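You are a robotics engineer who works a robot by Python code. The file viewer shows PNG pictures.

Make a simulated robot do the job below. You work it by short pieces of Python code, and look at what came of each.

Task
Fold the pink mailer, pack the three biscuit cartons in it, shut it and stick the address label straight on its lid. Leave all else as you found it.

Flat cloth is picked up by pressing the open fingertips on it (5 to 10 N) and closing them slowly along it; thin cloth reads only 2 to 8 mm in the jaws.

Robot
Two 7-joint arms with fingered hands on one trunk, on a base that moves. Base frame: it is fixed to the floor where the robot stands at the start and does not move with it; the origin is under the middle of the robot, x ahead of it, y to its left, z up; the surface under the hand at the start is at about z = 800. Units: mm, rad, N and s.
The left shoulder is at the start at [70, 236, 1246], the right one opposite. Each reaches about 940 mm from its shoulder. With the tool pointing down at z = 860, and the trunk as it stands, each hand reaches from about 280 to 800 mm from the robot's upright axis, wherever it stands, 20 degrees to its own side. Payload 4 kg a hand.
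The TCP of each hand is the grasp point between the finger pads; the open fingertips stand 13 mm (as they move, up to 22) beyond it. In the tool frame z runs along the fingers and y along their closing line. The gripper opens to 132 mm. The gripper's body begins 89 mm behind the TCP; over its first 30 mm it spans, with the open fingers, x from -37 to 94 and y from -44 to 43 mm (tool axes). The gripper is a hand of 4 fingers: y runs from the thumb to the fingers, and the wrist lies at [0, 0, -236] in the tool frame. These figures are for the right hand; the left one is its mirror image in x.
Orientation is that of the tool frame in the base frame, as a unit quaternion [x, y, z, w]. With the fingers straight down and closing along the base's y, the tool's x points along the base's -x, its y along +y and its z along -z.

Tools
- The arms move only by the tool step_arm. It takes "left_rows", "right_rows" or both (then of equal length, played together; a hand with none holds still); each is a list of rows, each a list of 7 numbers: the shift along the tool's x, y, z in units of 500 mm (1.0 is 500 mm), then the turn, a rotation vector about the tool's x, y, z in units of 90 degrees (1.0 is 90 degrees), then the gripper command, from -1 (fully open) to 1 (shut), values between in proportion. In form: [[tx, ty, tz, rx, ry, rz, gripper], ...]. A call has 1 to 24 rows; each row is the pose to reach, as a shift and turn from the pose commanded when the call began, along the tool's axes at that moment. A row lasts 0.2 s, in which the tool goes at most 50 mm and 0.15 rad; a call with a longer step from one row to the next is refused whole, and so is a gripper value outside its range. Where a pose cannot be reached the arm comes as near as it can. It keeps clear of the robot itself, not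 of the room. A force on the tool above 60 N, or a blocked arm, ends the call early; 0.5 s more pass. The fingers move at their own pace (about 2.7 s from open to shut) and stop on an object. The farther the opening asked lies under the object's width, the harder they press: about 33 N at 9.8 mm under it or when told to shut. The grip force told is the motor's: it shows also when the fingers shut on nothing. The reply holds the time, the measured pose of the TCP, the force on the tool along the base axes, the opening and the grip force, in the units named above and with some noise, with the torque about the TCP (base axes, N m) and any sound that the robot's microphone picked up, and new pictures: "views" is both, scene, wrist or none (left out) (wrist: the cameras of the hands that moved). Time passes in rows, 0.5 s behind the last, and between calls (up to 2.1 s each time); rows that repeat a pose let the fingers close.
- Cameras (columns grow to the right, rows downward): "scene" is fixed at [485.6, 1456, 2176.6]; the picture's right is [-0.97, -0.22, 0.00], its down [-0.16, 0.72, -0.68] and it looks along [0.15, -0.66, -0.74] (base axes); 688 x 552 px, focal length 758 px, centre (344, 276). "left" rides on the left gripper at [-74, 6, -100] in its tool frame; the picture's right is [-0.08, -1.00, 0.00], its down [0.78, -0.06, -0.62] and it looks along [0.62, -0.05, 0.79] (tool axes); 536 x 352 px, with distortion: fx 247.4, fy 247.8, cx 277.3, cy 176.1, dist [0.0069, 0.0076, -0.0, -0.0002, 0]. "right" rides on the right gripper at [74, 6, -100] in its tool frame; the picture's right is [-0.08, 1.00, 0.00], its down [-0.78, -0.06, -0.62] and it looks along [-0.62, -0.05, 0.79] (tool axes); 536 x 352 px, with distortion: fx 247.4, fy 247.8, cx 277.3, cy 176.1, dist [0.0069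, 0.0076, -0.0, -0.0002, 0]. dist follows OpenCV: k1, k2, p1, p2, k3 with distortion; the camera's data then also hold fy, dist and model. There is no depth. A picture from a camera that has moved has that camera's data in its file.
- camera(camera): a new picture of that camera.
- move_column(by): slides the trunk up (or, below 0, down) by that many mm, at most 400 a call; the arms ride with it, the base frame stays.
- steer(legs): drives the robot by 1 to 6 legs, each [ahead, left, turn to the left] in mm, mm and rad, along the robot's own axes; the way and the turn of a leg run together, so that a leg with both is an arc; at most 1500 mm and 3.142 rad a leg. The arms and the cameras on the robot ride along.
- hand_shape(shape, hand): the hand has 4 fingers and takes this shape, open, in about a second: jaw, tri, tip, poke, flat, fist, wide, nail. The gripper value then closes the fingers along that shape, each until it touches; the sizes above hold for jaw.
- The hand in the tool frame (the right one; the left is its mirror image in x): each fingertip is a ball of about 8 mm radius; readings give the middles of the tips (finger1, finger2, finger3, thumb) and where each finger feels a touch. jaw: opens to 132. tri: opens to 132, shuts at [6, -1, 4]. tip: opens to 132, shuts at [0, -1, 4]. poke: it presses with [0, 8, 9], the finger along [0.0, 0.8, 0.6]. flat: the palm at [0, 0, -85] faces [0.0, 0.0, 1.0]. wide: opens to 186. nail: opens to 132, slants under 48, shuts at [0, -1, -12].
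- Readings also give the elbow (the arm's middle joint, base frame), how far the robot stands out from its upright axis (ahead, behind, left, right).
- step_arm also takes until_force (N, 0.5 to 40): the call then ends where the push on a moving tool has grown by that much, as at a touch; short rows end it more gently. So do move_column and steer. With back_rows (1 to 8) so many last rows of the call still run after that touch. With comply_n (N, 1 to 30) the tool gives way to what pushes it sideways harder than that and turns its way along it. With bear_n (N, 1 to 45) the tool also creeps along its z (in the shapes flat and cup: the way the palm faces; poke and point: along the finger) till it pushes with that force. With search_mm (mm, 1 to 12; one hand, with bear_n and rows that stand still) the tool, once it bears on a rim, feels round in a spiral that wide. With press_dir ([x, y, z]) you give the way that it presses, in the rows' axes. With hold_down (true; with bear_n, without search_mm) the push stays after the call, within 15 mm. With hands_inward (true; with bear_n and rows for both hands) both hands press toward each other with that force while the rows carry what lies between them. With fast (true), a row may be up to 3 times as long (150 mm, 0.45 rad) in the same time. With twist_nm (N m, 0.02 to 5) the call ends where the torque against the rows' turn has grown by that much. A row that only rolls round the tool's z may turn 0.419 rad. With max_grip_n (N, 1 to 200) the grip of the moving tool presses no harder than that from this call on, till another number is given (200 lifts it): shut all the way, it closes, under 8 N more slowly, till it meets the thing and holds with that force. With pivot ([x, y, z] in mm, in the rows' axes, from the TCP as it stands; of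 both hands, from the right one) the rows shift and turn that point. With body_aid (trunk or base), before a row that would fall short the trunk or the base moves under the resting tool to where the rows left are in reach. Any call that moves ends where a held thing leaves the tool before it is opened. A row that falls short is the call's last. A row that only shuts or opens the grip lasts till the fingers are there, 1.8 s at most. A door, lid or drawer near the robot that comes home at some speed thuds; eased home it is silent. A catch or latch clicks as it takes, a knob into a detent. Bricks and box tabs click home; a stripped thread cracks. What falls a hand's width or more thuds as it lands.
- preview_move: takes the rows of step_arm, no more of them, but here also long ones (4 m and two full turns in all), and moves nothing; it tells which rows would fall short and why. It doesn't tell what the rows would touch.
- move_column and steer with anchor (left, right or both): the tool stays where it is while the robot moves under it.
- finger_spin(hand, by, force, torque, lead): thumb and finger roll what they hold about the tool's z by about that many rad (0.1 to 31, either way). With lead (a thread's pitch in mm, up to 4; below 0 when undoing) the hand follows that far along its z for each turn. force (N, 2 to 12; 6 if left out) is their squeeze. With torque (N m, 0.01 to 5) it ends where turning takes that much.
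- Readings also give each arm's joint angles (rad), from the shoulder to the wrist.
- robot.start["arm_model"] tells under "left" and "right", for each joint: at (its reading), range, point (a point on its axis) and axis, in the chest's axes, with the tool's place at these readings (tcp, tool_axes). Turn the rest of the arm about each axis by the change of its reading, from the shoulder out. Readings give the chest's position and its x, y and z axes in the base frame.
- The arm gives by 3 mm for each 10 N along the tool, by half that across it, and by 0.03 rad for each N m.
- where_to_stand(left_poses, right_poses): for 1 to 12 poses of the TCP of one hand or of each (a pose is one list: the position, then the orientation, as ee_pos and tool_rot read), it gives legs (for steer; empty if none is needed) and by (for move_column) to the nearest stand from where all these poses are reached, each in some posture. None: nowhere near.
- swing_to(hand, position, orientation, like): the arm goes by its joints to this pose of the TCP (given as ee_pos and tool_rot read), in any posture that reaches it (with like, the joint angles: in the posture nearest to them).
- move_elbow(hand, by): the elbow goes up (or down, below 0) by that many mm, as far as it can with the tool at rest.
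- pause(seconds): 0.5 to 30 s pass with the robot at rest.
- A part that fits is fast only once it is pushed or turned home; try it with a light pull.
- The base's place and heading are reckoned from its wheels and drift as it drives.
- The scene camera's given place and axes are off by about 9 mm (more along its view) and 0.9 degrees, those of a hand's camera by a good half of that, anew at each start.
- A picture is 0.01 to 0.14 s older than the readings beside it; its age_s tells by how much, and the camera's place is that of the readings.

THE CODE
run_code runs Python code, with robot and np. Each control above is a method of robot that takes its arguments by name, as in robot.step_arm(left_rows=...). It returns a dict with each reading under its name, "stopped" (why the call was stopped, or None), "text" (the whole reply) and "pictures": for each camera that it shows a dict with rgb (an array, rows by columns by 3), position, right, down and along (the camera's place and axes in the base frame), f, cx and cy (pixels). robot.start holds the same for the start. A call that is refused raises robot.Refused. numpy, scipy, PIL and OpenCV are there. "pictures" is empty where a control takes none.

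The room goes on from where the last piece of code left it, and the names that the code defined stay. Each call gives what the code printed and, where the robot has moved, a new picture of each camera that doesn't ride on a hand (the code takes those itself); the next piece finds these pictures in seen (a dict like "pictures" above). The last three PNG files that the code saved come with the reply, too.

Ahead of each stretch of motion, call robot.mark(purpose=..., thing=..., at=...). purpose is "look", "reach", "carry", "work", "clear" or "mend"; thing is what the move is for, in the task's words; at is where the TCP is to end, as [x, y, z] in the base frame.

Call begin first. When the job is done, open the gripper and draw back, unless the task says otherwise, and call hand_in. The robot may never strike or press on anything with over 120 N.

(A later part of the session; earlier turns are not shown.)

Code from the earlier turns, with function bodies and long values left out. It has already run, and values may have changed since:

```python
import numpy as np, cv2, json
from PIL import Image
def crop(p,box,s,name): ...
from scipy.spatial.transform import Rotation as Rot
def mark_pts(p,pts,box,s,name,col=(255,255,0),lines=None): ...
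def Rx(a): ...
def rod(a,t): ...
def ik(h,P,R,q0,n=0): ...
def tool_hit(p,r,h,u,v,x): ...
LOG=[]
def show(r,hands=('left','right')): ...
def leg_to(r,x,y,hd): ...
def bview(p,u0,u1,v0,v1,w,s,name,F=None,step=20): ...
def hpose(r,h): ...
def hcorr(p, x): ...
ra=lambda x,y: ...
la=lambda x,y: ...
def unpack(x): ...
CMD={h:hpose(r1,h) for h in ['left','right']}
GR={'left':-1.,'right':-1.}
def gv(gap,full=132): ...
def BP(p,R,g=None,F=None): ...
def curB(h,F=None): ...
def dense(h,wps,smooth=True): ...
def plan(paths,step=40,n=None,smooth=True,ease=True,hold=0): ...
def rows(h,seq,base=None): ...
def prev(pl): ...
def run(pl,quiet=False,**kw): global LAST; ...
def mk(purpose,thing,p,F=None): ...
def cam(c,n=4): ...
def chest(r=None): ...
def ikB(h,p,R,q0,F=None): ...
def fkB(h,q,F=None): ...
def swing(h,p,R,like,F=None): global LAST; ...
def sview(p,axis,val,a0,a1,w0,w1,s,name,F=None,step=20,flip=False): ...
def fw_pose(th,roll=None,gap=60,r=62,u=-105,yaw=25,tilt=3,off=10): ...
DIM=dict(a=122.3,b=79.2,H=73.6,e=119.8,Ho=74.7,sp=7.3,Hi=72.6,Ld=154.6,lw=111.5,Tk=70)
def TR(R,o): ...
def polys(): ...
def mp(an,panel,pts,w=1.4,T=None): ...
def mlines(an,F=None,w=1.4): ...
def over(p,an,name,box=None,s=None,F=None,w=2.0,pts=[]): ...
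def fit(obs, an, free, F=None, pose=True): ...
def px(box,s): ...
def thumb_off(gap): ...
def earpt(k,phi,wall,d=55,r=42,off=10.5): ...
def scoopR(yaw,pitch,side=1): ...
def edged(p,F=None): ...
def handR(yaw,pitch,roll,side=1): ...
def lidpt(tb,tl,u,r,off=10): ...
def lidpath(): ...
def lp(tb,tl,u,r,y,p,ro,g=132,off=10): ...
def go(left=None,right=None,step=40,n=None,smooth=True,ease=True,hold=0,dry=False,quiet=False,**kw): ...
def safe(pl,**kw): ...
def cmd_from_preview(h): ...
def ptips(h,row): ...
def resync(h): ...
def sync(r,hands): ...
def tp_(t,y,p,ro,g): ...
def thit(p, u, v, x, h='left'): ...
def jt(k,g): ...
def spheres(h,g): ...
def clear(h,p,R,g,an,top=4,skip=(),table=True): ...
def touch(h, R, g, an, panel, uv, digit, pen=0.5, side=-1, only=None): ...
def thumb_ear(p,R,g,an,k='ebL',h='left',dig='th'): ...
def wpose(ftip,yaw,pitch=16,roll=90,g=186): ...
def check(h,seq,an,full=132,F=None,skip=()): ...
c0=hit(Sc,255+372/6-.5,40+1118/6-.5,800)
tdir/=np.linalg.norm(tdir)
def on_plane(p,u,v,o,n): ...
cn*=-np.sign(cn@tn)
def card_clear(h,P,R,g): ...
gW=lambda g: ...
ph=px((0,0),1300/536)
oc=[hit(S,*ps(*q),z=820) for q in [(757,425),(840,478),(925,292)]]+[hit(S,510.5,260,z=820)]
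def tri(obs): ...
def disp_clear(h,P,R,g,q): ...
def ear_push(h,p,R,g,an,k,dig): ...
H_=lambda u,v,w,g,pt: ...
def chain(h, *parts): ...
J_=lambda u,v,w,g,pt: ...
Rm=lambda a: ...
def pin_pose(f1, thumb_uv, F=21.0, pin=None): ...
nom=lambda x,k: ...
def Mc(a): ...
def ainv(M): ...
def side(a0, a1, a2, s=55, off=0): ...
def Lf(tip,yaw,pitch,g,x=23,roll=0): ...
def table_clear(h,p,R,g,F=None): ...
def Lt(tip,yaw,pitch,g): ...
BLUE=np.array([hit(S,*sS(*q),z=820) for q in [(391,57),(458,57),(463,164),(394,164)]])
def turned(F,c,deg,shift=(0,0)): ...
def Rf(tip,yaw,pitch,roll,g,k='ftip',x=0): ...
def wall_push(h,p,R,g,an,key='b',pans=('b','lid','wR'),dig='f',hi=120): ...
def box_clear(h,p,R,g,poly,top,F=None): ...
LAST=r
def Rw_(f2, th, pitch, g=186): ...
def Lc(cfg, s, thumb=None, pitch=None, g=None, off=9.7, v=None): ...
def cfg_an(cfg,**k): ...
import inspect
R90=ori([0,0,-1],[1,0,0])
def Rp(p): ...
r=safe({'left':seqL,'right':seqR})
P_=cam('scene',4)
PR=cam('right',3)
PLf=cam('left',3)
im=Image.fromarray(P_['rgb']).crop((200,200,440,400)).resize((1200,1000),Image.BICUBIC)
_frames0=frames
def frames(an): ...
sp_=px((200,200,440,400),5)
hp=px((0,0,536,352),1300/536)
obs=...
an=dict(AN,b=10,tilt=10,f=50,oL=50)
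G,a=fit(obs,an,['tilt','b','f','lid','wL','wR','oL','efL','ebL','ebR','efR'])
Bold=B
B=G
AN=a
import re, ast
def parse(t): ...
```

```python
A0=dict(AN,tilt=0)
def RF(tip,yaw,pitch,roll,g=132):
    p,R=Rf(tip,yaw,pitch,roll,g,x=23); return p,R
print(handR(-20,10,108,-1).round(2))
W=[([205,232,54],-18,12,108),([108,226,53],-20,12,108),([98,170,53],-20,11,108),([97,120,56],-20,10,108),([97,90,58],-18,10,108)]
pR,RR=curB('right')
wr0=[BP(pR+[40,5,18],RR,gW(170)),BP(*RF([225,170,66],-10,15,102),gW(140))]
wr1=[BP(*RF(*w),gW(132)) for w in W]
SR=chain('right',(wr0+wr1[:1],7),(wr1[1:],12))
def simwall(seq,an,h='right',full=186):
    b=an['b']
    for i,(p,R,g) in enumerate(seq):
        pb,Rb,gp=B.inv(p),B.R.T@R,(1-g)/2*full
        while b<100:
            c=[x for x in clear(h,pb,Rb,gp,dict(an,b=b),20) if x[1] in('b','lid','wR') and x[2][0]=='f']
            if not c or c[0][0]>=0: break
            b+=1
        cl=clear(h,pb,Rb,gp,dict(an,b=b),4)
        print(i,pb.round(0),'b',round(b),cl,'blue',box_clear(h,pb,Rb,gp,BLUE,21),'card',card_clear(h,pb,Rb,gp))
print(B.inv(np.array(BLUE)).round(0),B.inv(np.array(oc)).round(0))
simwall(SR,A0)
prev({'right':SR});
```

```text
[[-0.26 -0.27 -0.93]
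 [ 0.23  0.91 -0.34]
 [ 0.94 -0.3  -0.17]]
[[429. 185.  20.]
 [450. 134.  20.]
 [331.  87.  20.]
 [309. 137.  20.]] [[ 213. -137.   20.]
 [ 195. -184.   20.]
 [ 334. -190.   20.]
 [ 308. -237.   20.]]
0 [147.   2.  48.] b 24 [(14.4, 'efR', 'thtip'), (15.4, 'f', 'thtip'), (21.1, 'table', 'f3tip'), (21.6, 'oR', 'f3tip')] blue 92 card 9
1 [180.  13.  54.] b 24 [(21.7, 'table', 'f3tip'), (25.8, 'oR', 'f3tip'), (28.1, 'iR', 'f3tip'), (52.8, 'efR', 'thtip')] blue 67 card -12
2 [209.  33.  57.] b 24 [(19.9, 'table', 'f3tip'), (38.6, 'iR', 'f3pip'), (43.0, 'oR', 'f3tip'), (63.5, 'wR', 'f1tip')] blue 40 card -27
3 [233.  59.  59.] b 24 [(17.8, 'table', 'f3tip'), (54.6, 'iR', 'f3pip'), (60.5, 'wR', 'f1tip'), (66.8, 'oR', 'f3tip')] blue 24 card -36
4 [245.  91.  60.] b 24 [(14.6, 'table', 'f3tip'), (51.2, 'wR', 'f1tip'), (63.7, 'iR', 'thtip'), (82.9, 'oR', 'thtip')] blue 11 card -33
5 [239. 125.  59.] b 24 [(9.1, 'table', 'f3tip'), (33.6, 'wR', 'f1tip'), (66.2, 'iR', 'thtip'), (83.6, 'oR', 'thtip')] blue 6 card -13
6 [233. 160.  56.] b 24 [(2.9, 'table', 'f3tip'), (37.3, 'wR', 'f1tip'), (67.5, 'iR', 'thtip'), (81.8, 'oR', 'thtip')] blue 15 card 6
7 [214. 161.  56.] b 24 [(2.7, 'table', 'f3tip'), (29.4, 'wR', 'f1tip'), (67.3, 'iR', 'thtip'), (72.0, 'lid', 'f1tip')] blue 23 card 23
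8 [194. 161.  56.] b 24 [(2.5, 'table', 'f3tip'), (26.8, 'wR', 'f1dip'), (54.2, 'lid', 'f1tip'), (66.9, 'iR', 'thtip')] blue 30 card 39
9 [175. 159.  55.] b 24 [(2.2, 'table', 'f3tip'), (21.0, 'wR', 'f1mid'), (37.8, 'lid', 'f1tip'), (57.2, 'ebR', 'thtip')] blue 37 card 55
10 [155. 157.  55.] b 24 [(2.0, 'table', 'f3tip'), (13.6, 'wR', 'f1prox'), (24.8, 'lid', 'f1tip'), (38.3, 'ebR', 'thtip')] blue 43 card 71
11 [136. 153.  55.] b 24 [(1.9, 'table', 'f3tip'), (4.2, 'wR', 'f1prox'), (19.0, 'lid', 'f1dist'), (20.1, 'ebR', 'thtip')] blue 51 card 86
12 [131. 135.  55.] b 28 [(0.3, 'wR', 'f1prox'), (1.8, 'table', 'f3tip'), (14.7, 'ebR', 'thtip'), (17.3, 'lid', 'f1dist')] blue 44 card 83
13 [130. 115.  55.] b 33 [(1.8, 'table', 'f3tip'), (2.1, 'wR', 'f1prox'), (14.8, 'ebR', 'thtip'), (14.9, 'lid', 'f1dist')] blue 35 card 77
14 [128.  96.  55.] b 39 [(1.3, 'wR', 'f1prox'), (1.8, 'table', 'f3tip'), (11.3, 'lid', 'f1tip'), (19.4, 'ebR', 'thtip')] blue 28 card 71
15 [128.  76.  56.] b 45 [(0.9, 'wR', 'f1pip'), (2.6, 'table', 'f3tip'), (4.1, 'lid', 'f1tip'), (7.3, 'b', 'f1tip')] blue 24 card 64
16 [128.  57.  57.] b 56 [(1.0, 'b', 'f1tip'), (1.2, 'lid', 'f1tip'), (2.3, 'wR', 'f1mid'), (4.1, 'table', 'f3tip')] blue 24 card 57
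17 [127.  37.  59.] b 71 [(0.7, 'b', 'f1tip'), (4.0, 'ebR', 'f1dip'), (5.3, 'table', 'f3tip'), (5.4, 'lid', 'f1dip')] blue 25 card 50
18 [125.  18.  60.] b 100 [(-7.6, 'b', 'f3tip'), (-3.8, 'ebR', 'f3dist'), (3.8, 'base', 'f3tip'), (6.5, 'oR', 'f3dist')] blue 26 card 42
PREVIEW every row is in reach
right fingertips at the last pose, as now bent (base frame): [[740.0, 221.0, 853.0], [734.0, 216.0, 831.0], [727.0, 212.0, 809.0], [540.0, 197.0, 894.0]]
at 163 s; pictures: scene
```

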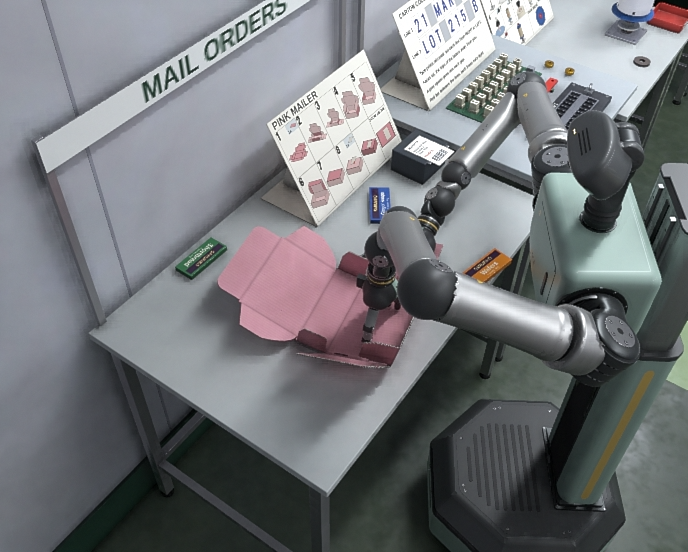

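```python
print(c0,tdir,cn,B.inv(c0))
def simwall(seq,an,h='right',full=186):
    b=an['b']
    for i,(p,R,g) in enumerate(seq):
        pb,Rb,gp=B.inv(p),B.R.T@R,(1-g)/2*full
        while b<100:
            c=[x for x in clear(h,pb,Rb,gp,dict(an,b=b),20) if x[1] in('b','lid','wR') and x[2][0]=='f']
            if not c or c[0][0]>=0: break
            b+=1
        cl=clear(h,pb,Rb,gp,dict(an,b=b),4)
        print(i,pb.round(0),'b',round(b),cl,'blue',box_clear(h,pb,Rb,gp,BLUE,21),'card',card_clear(h,p,R,gp))
W=[([188,222,60],-14,20,108),([108,218,56],-18,17,108),([99,170,56],-20,16,106),([98,125,57],-20,16,97),([98,94,58],-19,16,88)]
wr0=[BP(pR+[35,5,18],RR,gW(170)),BP(*RF([200,165,70],-8,22,102),gW(140))]
wr1=[BP(*RF(*w),gW(132)) for w in W]
SR=chain('right',(wr0+wr1[:1],6),(wr1[1:],11))
simwall(SR,A0)
prev({'right':SR});
print(clear('left',[-20,-16,13],R90,132,dict(A0,b=91),6))
```

```text
[855.34136743  52.78338556 800.        ] [-0.38737492 -0.92192227  0.        ] [-0.80852485  0.3397274   0.48049231] [253.1819055  263.46051393   0.        ]
0 [147.   3.  49.] b 24 [(14.2, 'efR', 'thtip'), (15.3, 'f', 'thtip'), (22.1, 'table', 'f3tip'), (22.4, 'oR', 'f3tip')] blue 92 card 170
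1 [178.  18.  57.] b 24 [(23.9, 'table', 'f3tip'), (29.7, 'oR', 'f3tip'), (32.7, 'iR', 'f3tip'), (48.8, 'ebR', 'f1tip')] blue 67 card 155
2 [201.  45.  62.] b 24 [(23.7, 'table', 'f3tip'), (48.7, 'oR', 'f3tip'), (49.6, 'iR', 'f3pip'), (50.4, 'wR', 'f1tip')] blue 47 card 132
3 [216.  77.  65.] b 24 [(21.7, 'table', 'f3tip'), (36.2, 'wR', 'f1tip'), (66.8, 'iR', 'thtip'), (70.1, 'oR', 'thtip')] blue 33 card 108
4 [216. 112.  65.] b 24 [(15.7, 'wR', 'f1tip'), (16.6, 'table', 'f3tip'), (70.4, 'iR', 'thtip'), (73.9, 'oR', 'thtip')] blue 30 card 80
5 [211. 148.  63.] b 24 [(10.6, 'table', 'f3tip'), (19.3, 'wR', 'f1tip'), (70.9, 'lid', 'f1tip'), (71.3, 'iR', 'thtip')] blue 28 card 38
6 [190. 149.  62.] b 24 [(9.6, 'table', 'f3tip'), (14.5, 'wR', 'f1dip'), (50.9, 'lid', 'f1tip'), (64.7, 'ebR', 'thtip')] blue 30 card 37
7 [170. 149.  61.] b 24 [(7.0, 'wR', 'f1mid'), (8.6, 'table', 'f3tip'), (31.9, 'lid', 'f1tip'), (45.5, 'ebR', 'thtip')] blue 35 card 36
8 [149. 148.  60.] b 25 [(2.5, 'wR', 'f1prox'), (7.2, 'table', 'f3tip'), (18.8, 'lid', 'f1tip'), (26.9, 'ebR', 'thtip')] blue 40 card 36
9 [132. 140.  58.] b 30 [(0.6, 'wR', 'f1prox'), (5.8, 'table', 'f3tip'), (12.6, 'ebR', 'thtip'), (22.9, 'lid', 'f1dip')] blue 48 card 38
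10 [130. 120.  57.] b 36 [(1.1, 'wR', 'f1prox'), (5.6, 'table', 'f3tip'), (12.5, 'ebR', 'thtip'), (21.2, 'lid', 'f1dip')] blue 42 card 52
11 [130.  99.  56.] b 41 [(1.3, 'wR', 'f1prox'), (5.2, 'table', 'f3tip'), (15.2, 'lid', 'f1dip'), (17.8, 'ebR', 'thtip')] blue 40 card 66
12 [131.  81.  52.] b 47 [(0.8, 'wR', 'f1prox'), (5.8, 'table', 'f3tip'), (8.6, 'lid', 'f1tip'), (13.1, 'b', 'f1tip')] blue 42 card 80
13 [132.  64.  48.] b 54 [(0.9, 'wR', 'f1pip'), (2.5, 'b', 'f1tip'), (2.5, 'lid', 'f1tip'), (5.0, 'table', 'f3tip')] blue 37 card 92
14 [132.  50.  43.] b 63 [(0.4, 'b', 'f1tip'), (1.4, 'lid', 'f1dist'), (2.0, 'wR', 'f1mid'), (2.5, 'ebR', 'f1dip')] blue 32 card 102
15 [132.  38.  39.] b 74 [(0.3, 'b', 'f1tip'), (3.2, 'ebR', 'f1dip'), (4.8, 'lid', 'f1dip'), (5.1, 'table', 'f3tip')] blue 28 card 111
16 [133.  29.  35.] b 85 [(0.5, 'b', 'f1tip'), (4.3, 'iR', 'box'), (4.6, 'ebR', 'f1dip'), (5.5, 'table', 'f3tip')] blue 24 card 118
PREVIEW every row is in reach
right fingertips at the last pose, as now bent (base frame): [[745.0, 222.0, 864.0], [747.0, 216.0, 842.0], [749.0, 210.0, 820.0], [546.0, 179.0, 836.0]]
[(-2.8, 'base', 'f1tip'), (0.0, 'table', 'f1tip'), (2.2, 'tuck', 'wrist'), (7.7, 'lid', 'wrist'), (17.1, 'oL', 'thtip'), (27.2, 'efL', 'thdist')]
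at 163 s; pictures: scene
```

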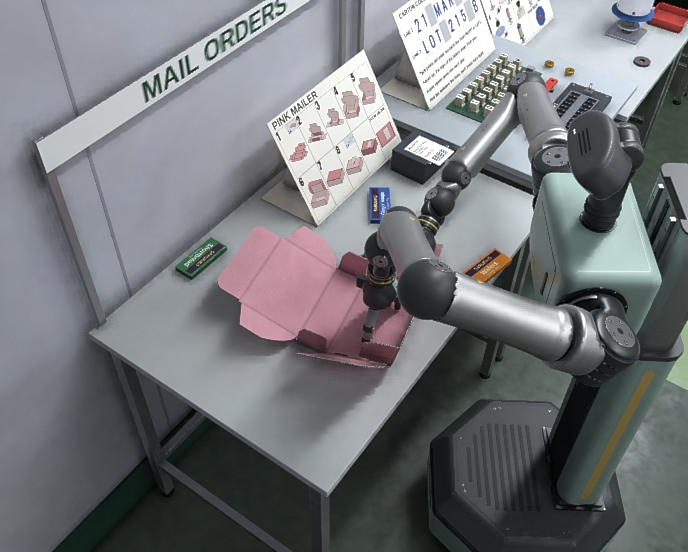

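```python
GR['left']=gW(122)
pL,RL=curB('left'); print(pL)
SL=plan({'left':[BP([pL[0],pL[1]-3,8.0],RL,gW(122))]},n=4,ease=False)['left']; SL=[SL[0]]+SL+[SL[-1]]
SL[0]=(CMD['left'][0],CMD['left'][1],GR['left'])
mk('mend','back wall of the mailer',B.inv(SR[5][0]))
r=safe({'left':SL,'right':SR[:6]})
P_=cam('scene',4); over(P_,A0,'/tmp/a.png',(200,170,480,400))
PR=cam('right',3); over(PR,A0,'/tmp/b.png')
PLf=cam('left',3); over(PLf,A0,'/tmp/c.png')
```

```text
[-23.62910402  -6.1616832   44.00043617]
t 164.4 stopped: None
  left B [-23.5  -8.1  15.6] F [-3.   1.7 19.9] gap 121.3 gf 0.1 q [ 1.99  0.11 -2.    1.84 -1.09  0.3   1.35]
  right B [210.7 146.7  61.4] F [ 0.7 -0.3 -1. ] gap 139.7 gf 0.0 q [ 1.4   1.34 -1.7   1.59 -0.56  1.05  2.64]
   left_touch: [[-24.7, 72.4, 12.8], [-0.5, 73.9, 11.3], [23.1, 69.1, 12.1], [-1.2, -78.0, 10.9]] | left joints allow a turn about the tool's z of: [4.712, -1.745] | right joints allow a turn about the tool's z of: [0.349, -5.934] | stops so far: 1, the hardest at 64 N
   err left [0.1 1.  7.6] [ 0.1 -0.4 -0.3]
   err right [-0.  -1.1 -1.1] [-0.   0.3  0.1]
at 164 s; pictures: scene, a.png, b.png, c.png
```

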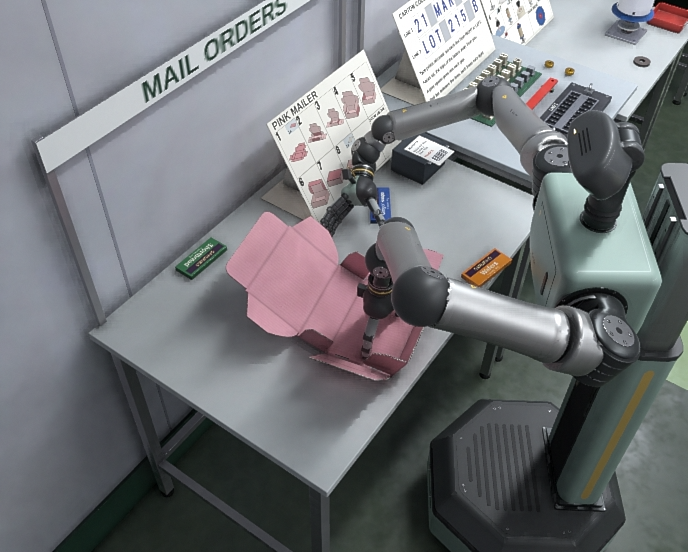

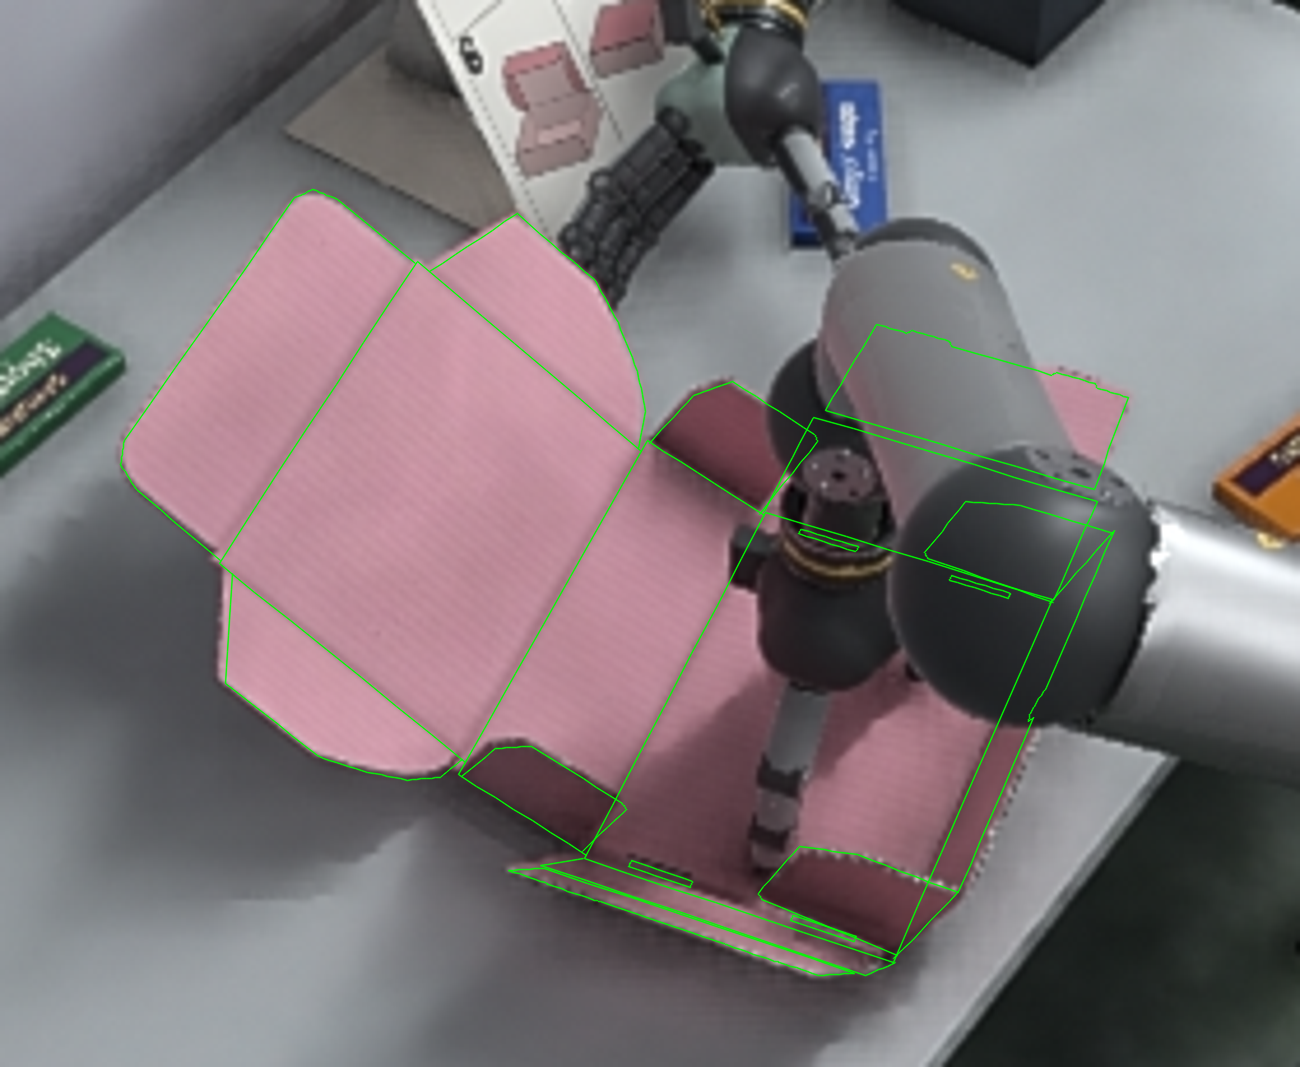

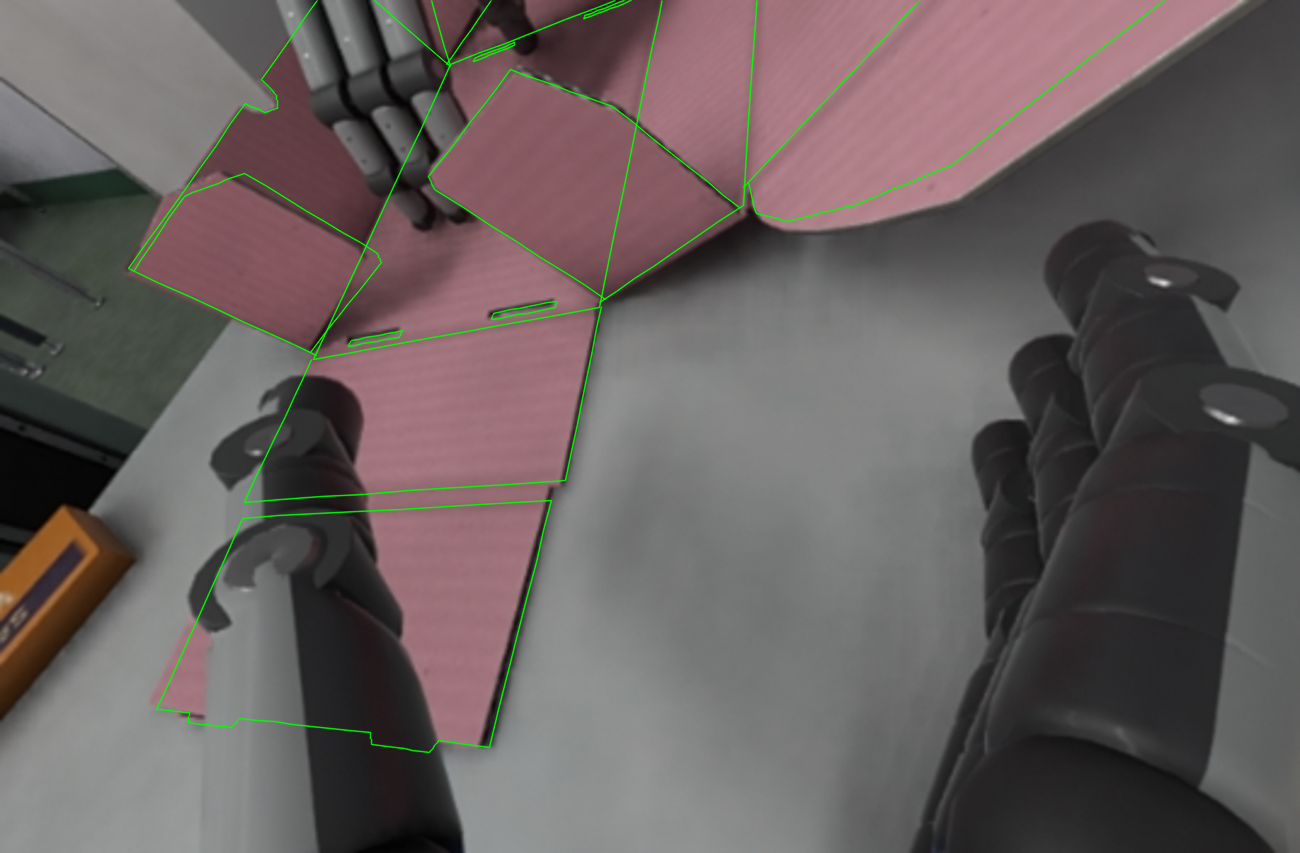

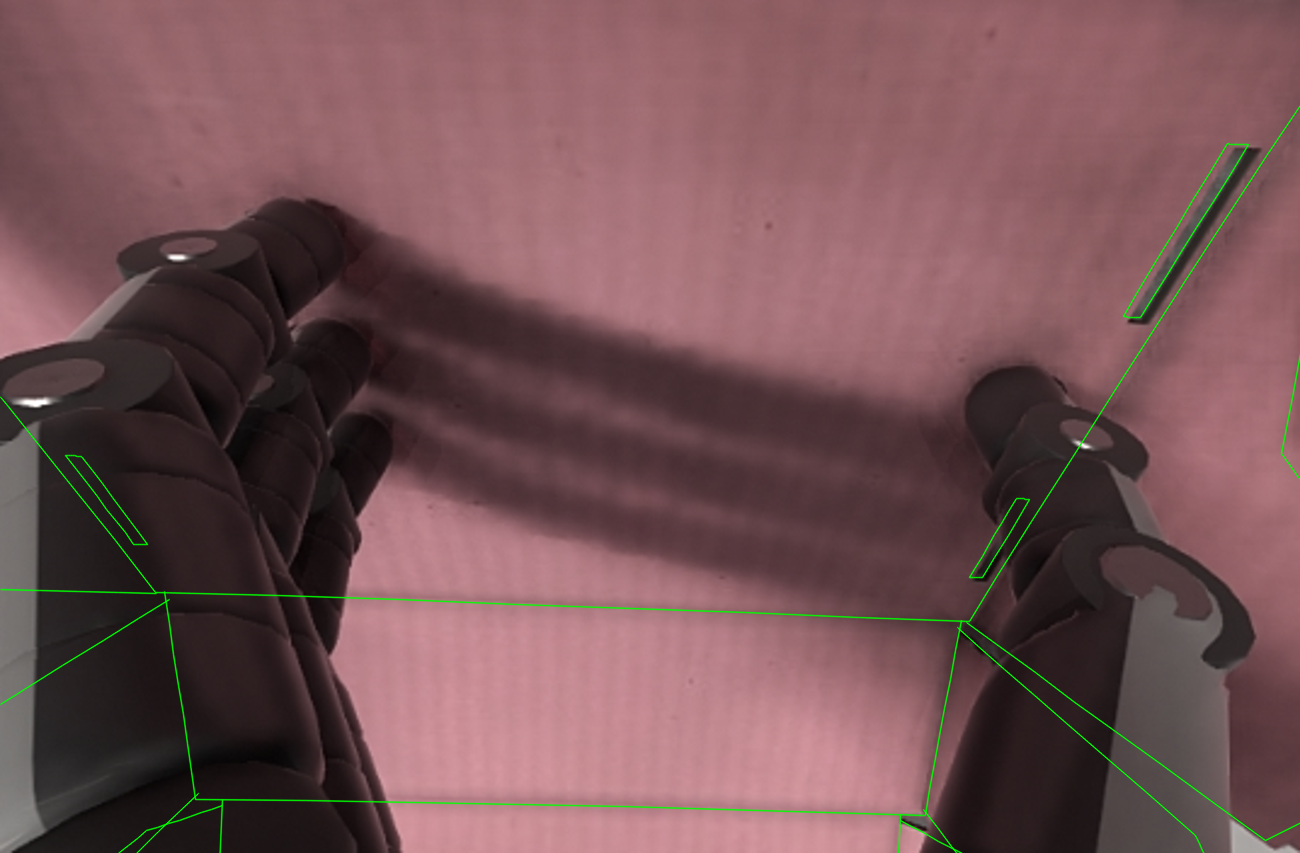

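```python
W=[([108,222,55],-18,17,108),([99,170,55],-20,16,106),([98,125,57],-20,17,97),([98,88,59],-19,17,88)]
SR2=plan({'right':[BP(*RF(*w),gW(132)) for w in W]},n=13)['right']
mk('work','back wall of the mailer',B.inv(SR2[-1][0]))
r=safe({'right':SR2})
def pz(s):
    global LAST
    r=robot.pause(seconds=s); LAST=r
    print(r['clock'],'R F',(np.array(r['right_contact_force'])@B.R).round(2),'M',(np.array(r['right_moment'])@B.R).round(3),'L F',(np.array(r['left_contact_force'])@B.R).round(2),r.get('right_touch'))
    return r
pz(1)
A1=dict(A0,b=88)
P_=cam('scene',4); over(P_,A1,'/tmp/a.png',(260,150,500,400))
PR=cam('right',3); over(PR,A1,'/tmp/b.png')
PLf=cam('left',3); over(PLf,A1,'/tmp/c.png')
```

```text
t 167.6 stopped: None
  left B [-23.4  -7.9  15.5] F [-3.6 -0.8 21.4] gap 121.7 gf 0.1 q [ 1.99  0.11 -2.    1.84 -1.09  0.3   1.35]
  right B [132.7  22.2  35.5] F [1.1 2.8 0.3] gap 133.0 gf 0.0 q [ 1.27  1.39 -1.74  1.98 -0.32  0.81  2.38]
   left_touch: [[-25.2, 73.3, 12.2], [-1.5, 70.9, 12.4], [22.0, 73.4, 11.7], [-2.3, -76.6, 12.4]] | right_touch: [[23.5, 71.5, 4.5], -, -, -] | right joints allow a turn about the tool's z of: [0.524, -5.411] | stops so far: 1, the hardest at 64 N
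   err right [-0.4 -0.6 -0.4] [ 0.2  0.2 -0.1]
168.7 R F [-0.68  3.33  1.3 ] M [-0.05   0.052 -0.13 ] L F [-3.99 -0.39 21.7 ] [[24.0, 67.5, 6.5], None, None, None]
at 169 s; pictures: scene, a.png, b.png, c.png
```

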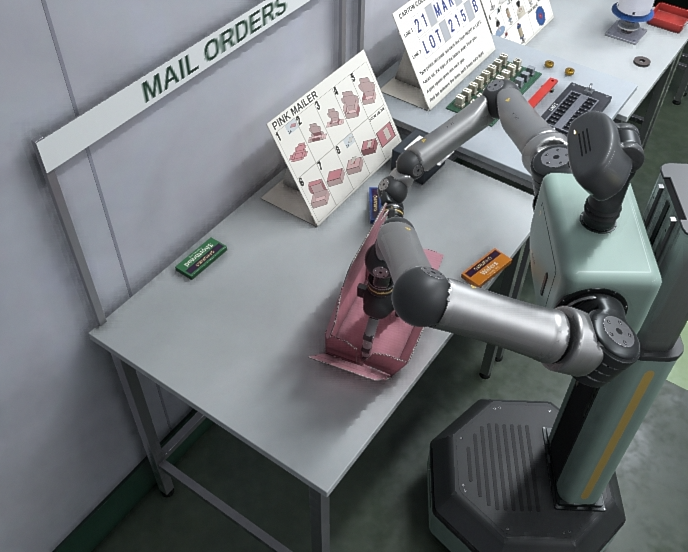

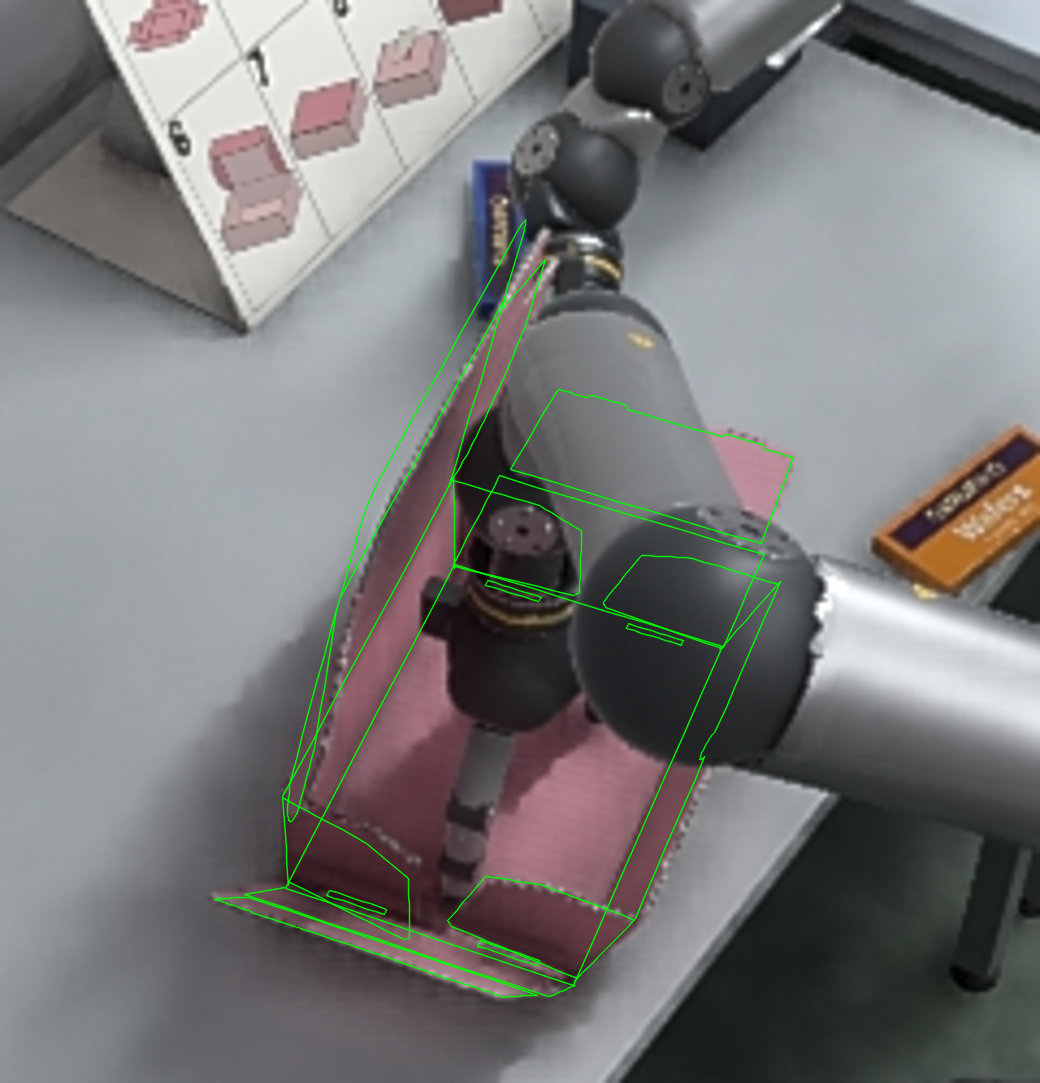

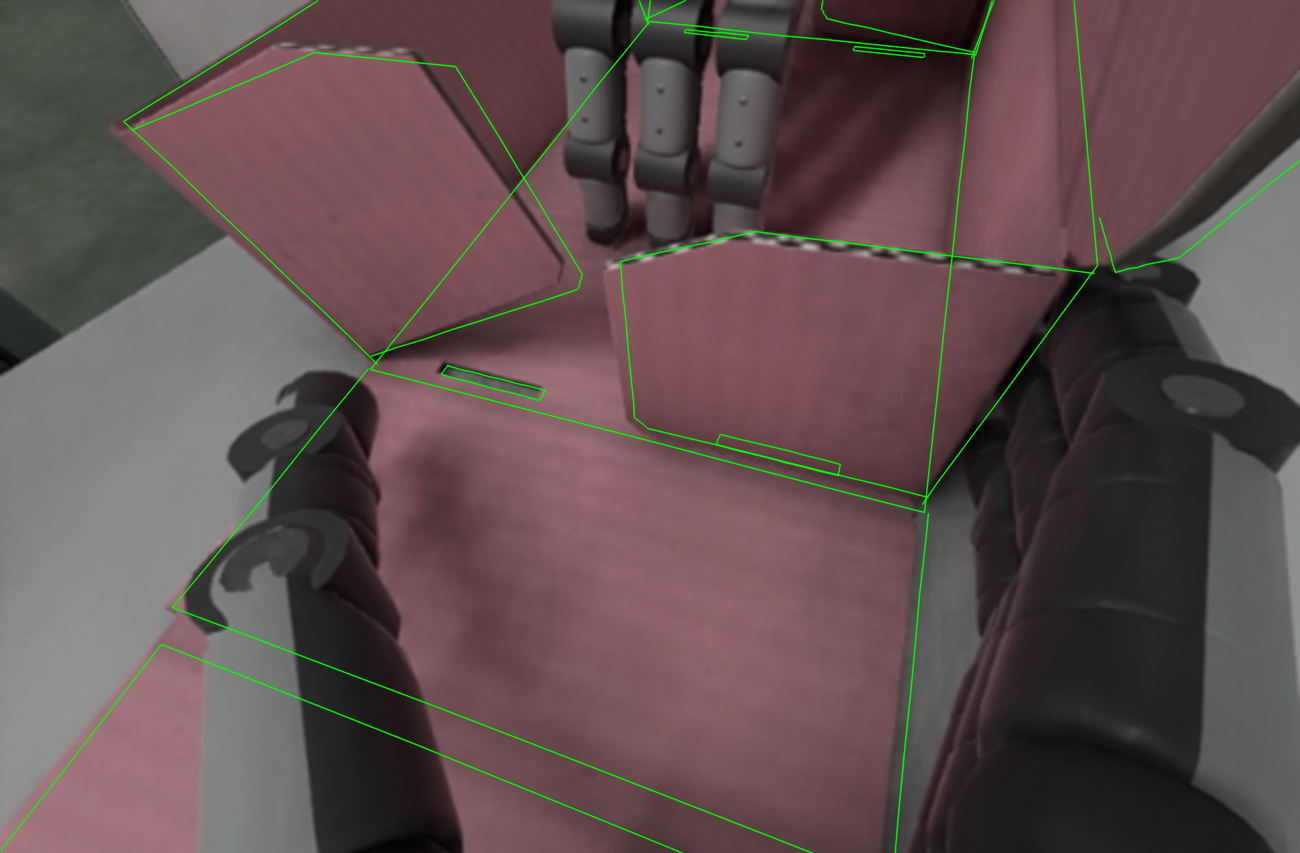

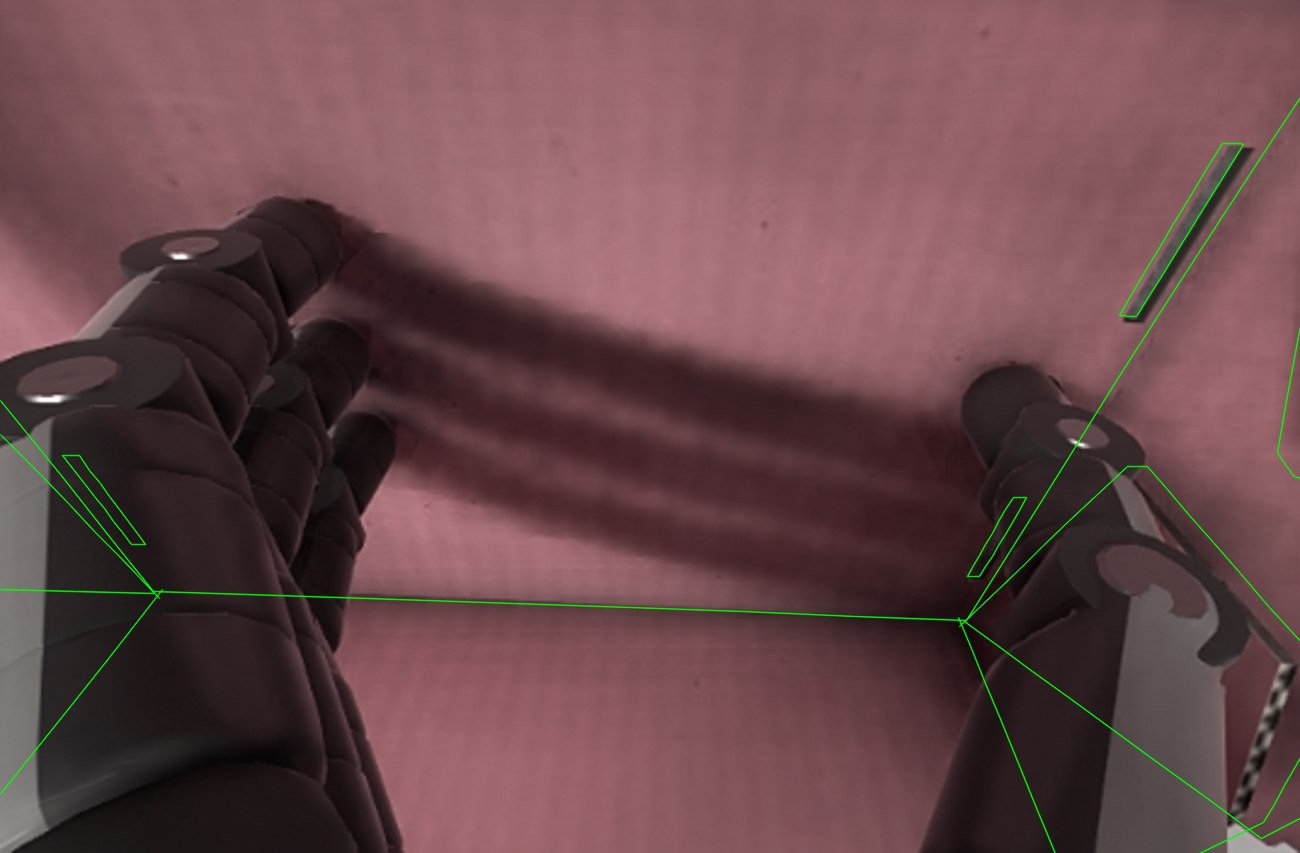

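```python
for s in (3,5,8): pz(s)
print(LAST['right_fingertips'])
```

```text
171.7 R F [-0.04  3.14 -0.2 ] M [-0.013  0.018 -0.12 ] L F [-4.04 -0.09 20.  ] [[24.4, 67.7, 7.1], None, None, None]
176.7 R F [-0.02  3.04  1.4 ] M [-0.036  0.034 -0.13 ] L F [-4.22 -0.83 21.3 ] [[24.4, 68.1, 6.8], None, None, None]
184.7 R F [-0.13  1.91  1.  ] M [-0.017  0.038 -0.09 ] L F [-3.55 -0.61 21.  ] [[24.1, 67.6, 6.7], None, None, None]
[[23.0, 74.0, 5.3], [0.2, 73.9, 5.1], [-22.4, 72.4, 6.6], [0.1, -76.2, 3.5]]
at 185 s; pictures: scene
```

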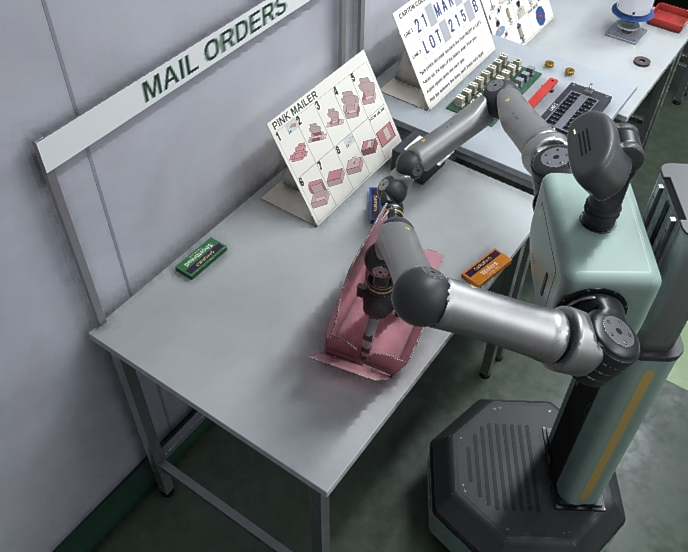

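```python
for s in (2,2,10,2,2): pz(s)
print(LAST['right_fingertips'])
```

```text
186.7 R F [0.57 3.14 0.1 ] M [-0.005  0.03  -0.07 ] L F [-2.92 -1.32 20.3 ] [[23.5, 67.7, 7.3], None, None, None]
188.7 R F [0.75 3.28 0.7 ] M [-0.003  0.02  -0.09 ] L F [-3.78  0.16 20.1 ] [[23.4, 68.0, 7.8], None, None, None]
198.7 R F [0.08 2.45 1.1 ] M [-0.013  0.018 -0.1  ] L F [-3.06  0.69 21.8 ] [[23.6, 68.2, 6.8], None, None, None]
200.7 R F [-0.4   3.48  0.5 ] M [-0.048  0.042 -0.13 ] L F [-3.8  -0.35 20.2 ] [[24.5, 68.3, 7.8], None, None, None]
202.7 R F [0.07 1.94 0.  ] M [-0.033  0.015 -0.11 ] L F [-2.56 -0.44 20.6 ] [[24.5, 68.3, 7.1], None, None, None]
[[23.0, 74.0, 5.3], [0.2, 73.9, 5.1], [-22.4, 72.4, 6.6], [0.1, -76.2, 3.5]]
at 203 s; pictures: scene
```

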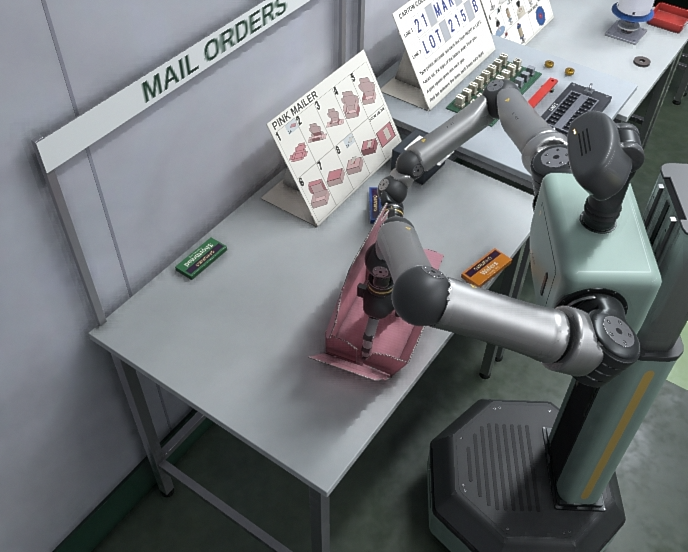

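```python
SR3=plan({'right':[BP(*RF([98,119,56],-19,17,90),gW(132))]},n=6)['right']
mk('work','back wall of the mailer',B.inv(SR3[-1][0]))
r=safe({'right':SR3})
P_=cam('scene',4); PR=cam('right',3); PLf=cam('left',3)
A1=dict(A0,b=65)
over(P_,A1,'/tmp/a.png',(260,150,500,400)); over(PR,A1,'/tmp/b.png')
print(r['right_fingertips'])
```

```text
t 204.4 stopped: None
  left B [-22.9  -7.8  15.6] F [-2.4 -0.9 21. ] gap 121.8 gf 0.0 q [ 1.99  0.1  -2.    1.83 -1.09  0.3   1.35]
  right B [133.3  52.9  35.2] F [ 0.4  0.4 -0.8] gap 132.3 gf 0.1 q [ 1.29  1.33 -1.75  1.88 -0.33  0.85  2.42]
   left_touch: [[-24.1, 72.4, 12.6], [-0.9, 68.6, 12.6], [22.4, 74.2, 11.7], [-1.1, -77.1, 10.9]] | right_touch: [[27.0, 62.4, -17.6], -, -, -] | right joints allow a turn about the tool's z of: [0.524, -5.585] | stops so far: 1, the hardest at 64 N
   err right [ 0.6  0.2 -0.2] [-0.   0.1 -0.2]
[[22.9, 73.3, 5.9], [0.2, 73.9, 5.1], [-22.4, 72.4, 6.6], [0.1, -76.2, 3.5]]
at 204 s; pictures: scene, a.png, b.png
```

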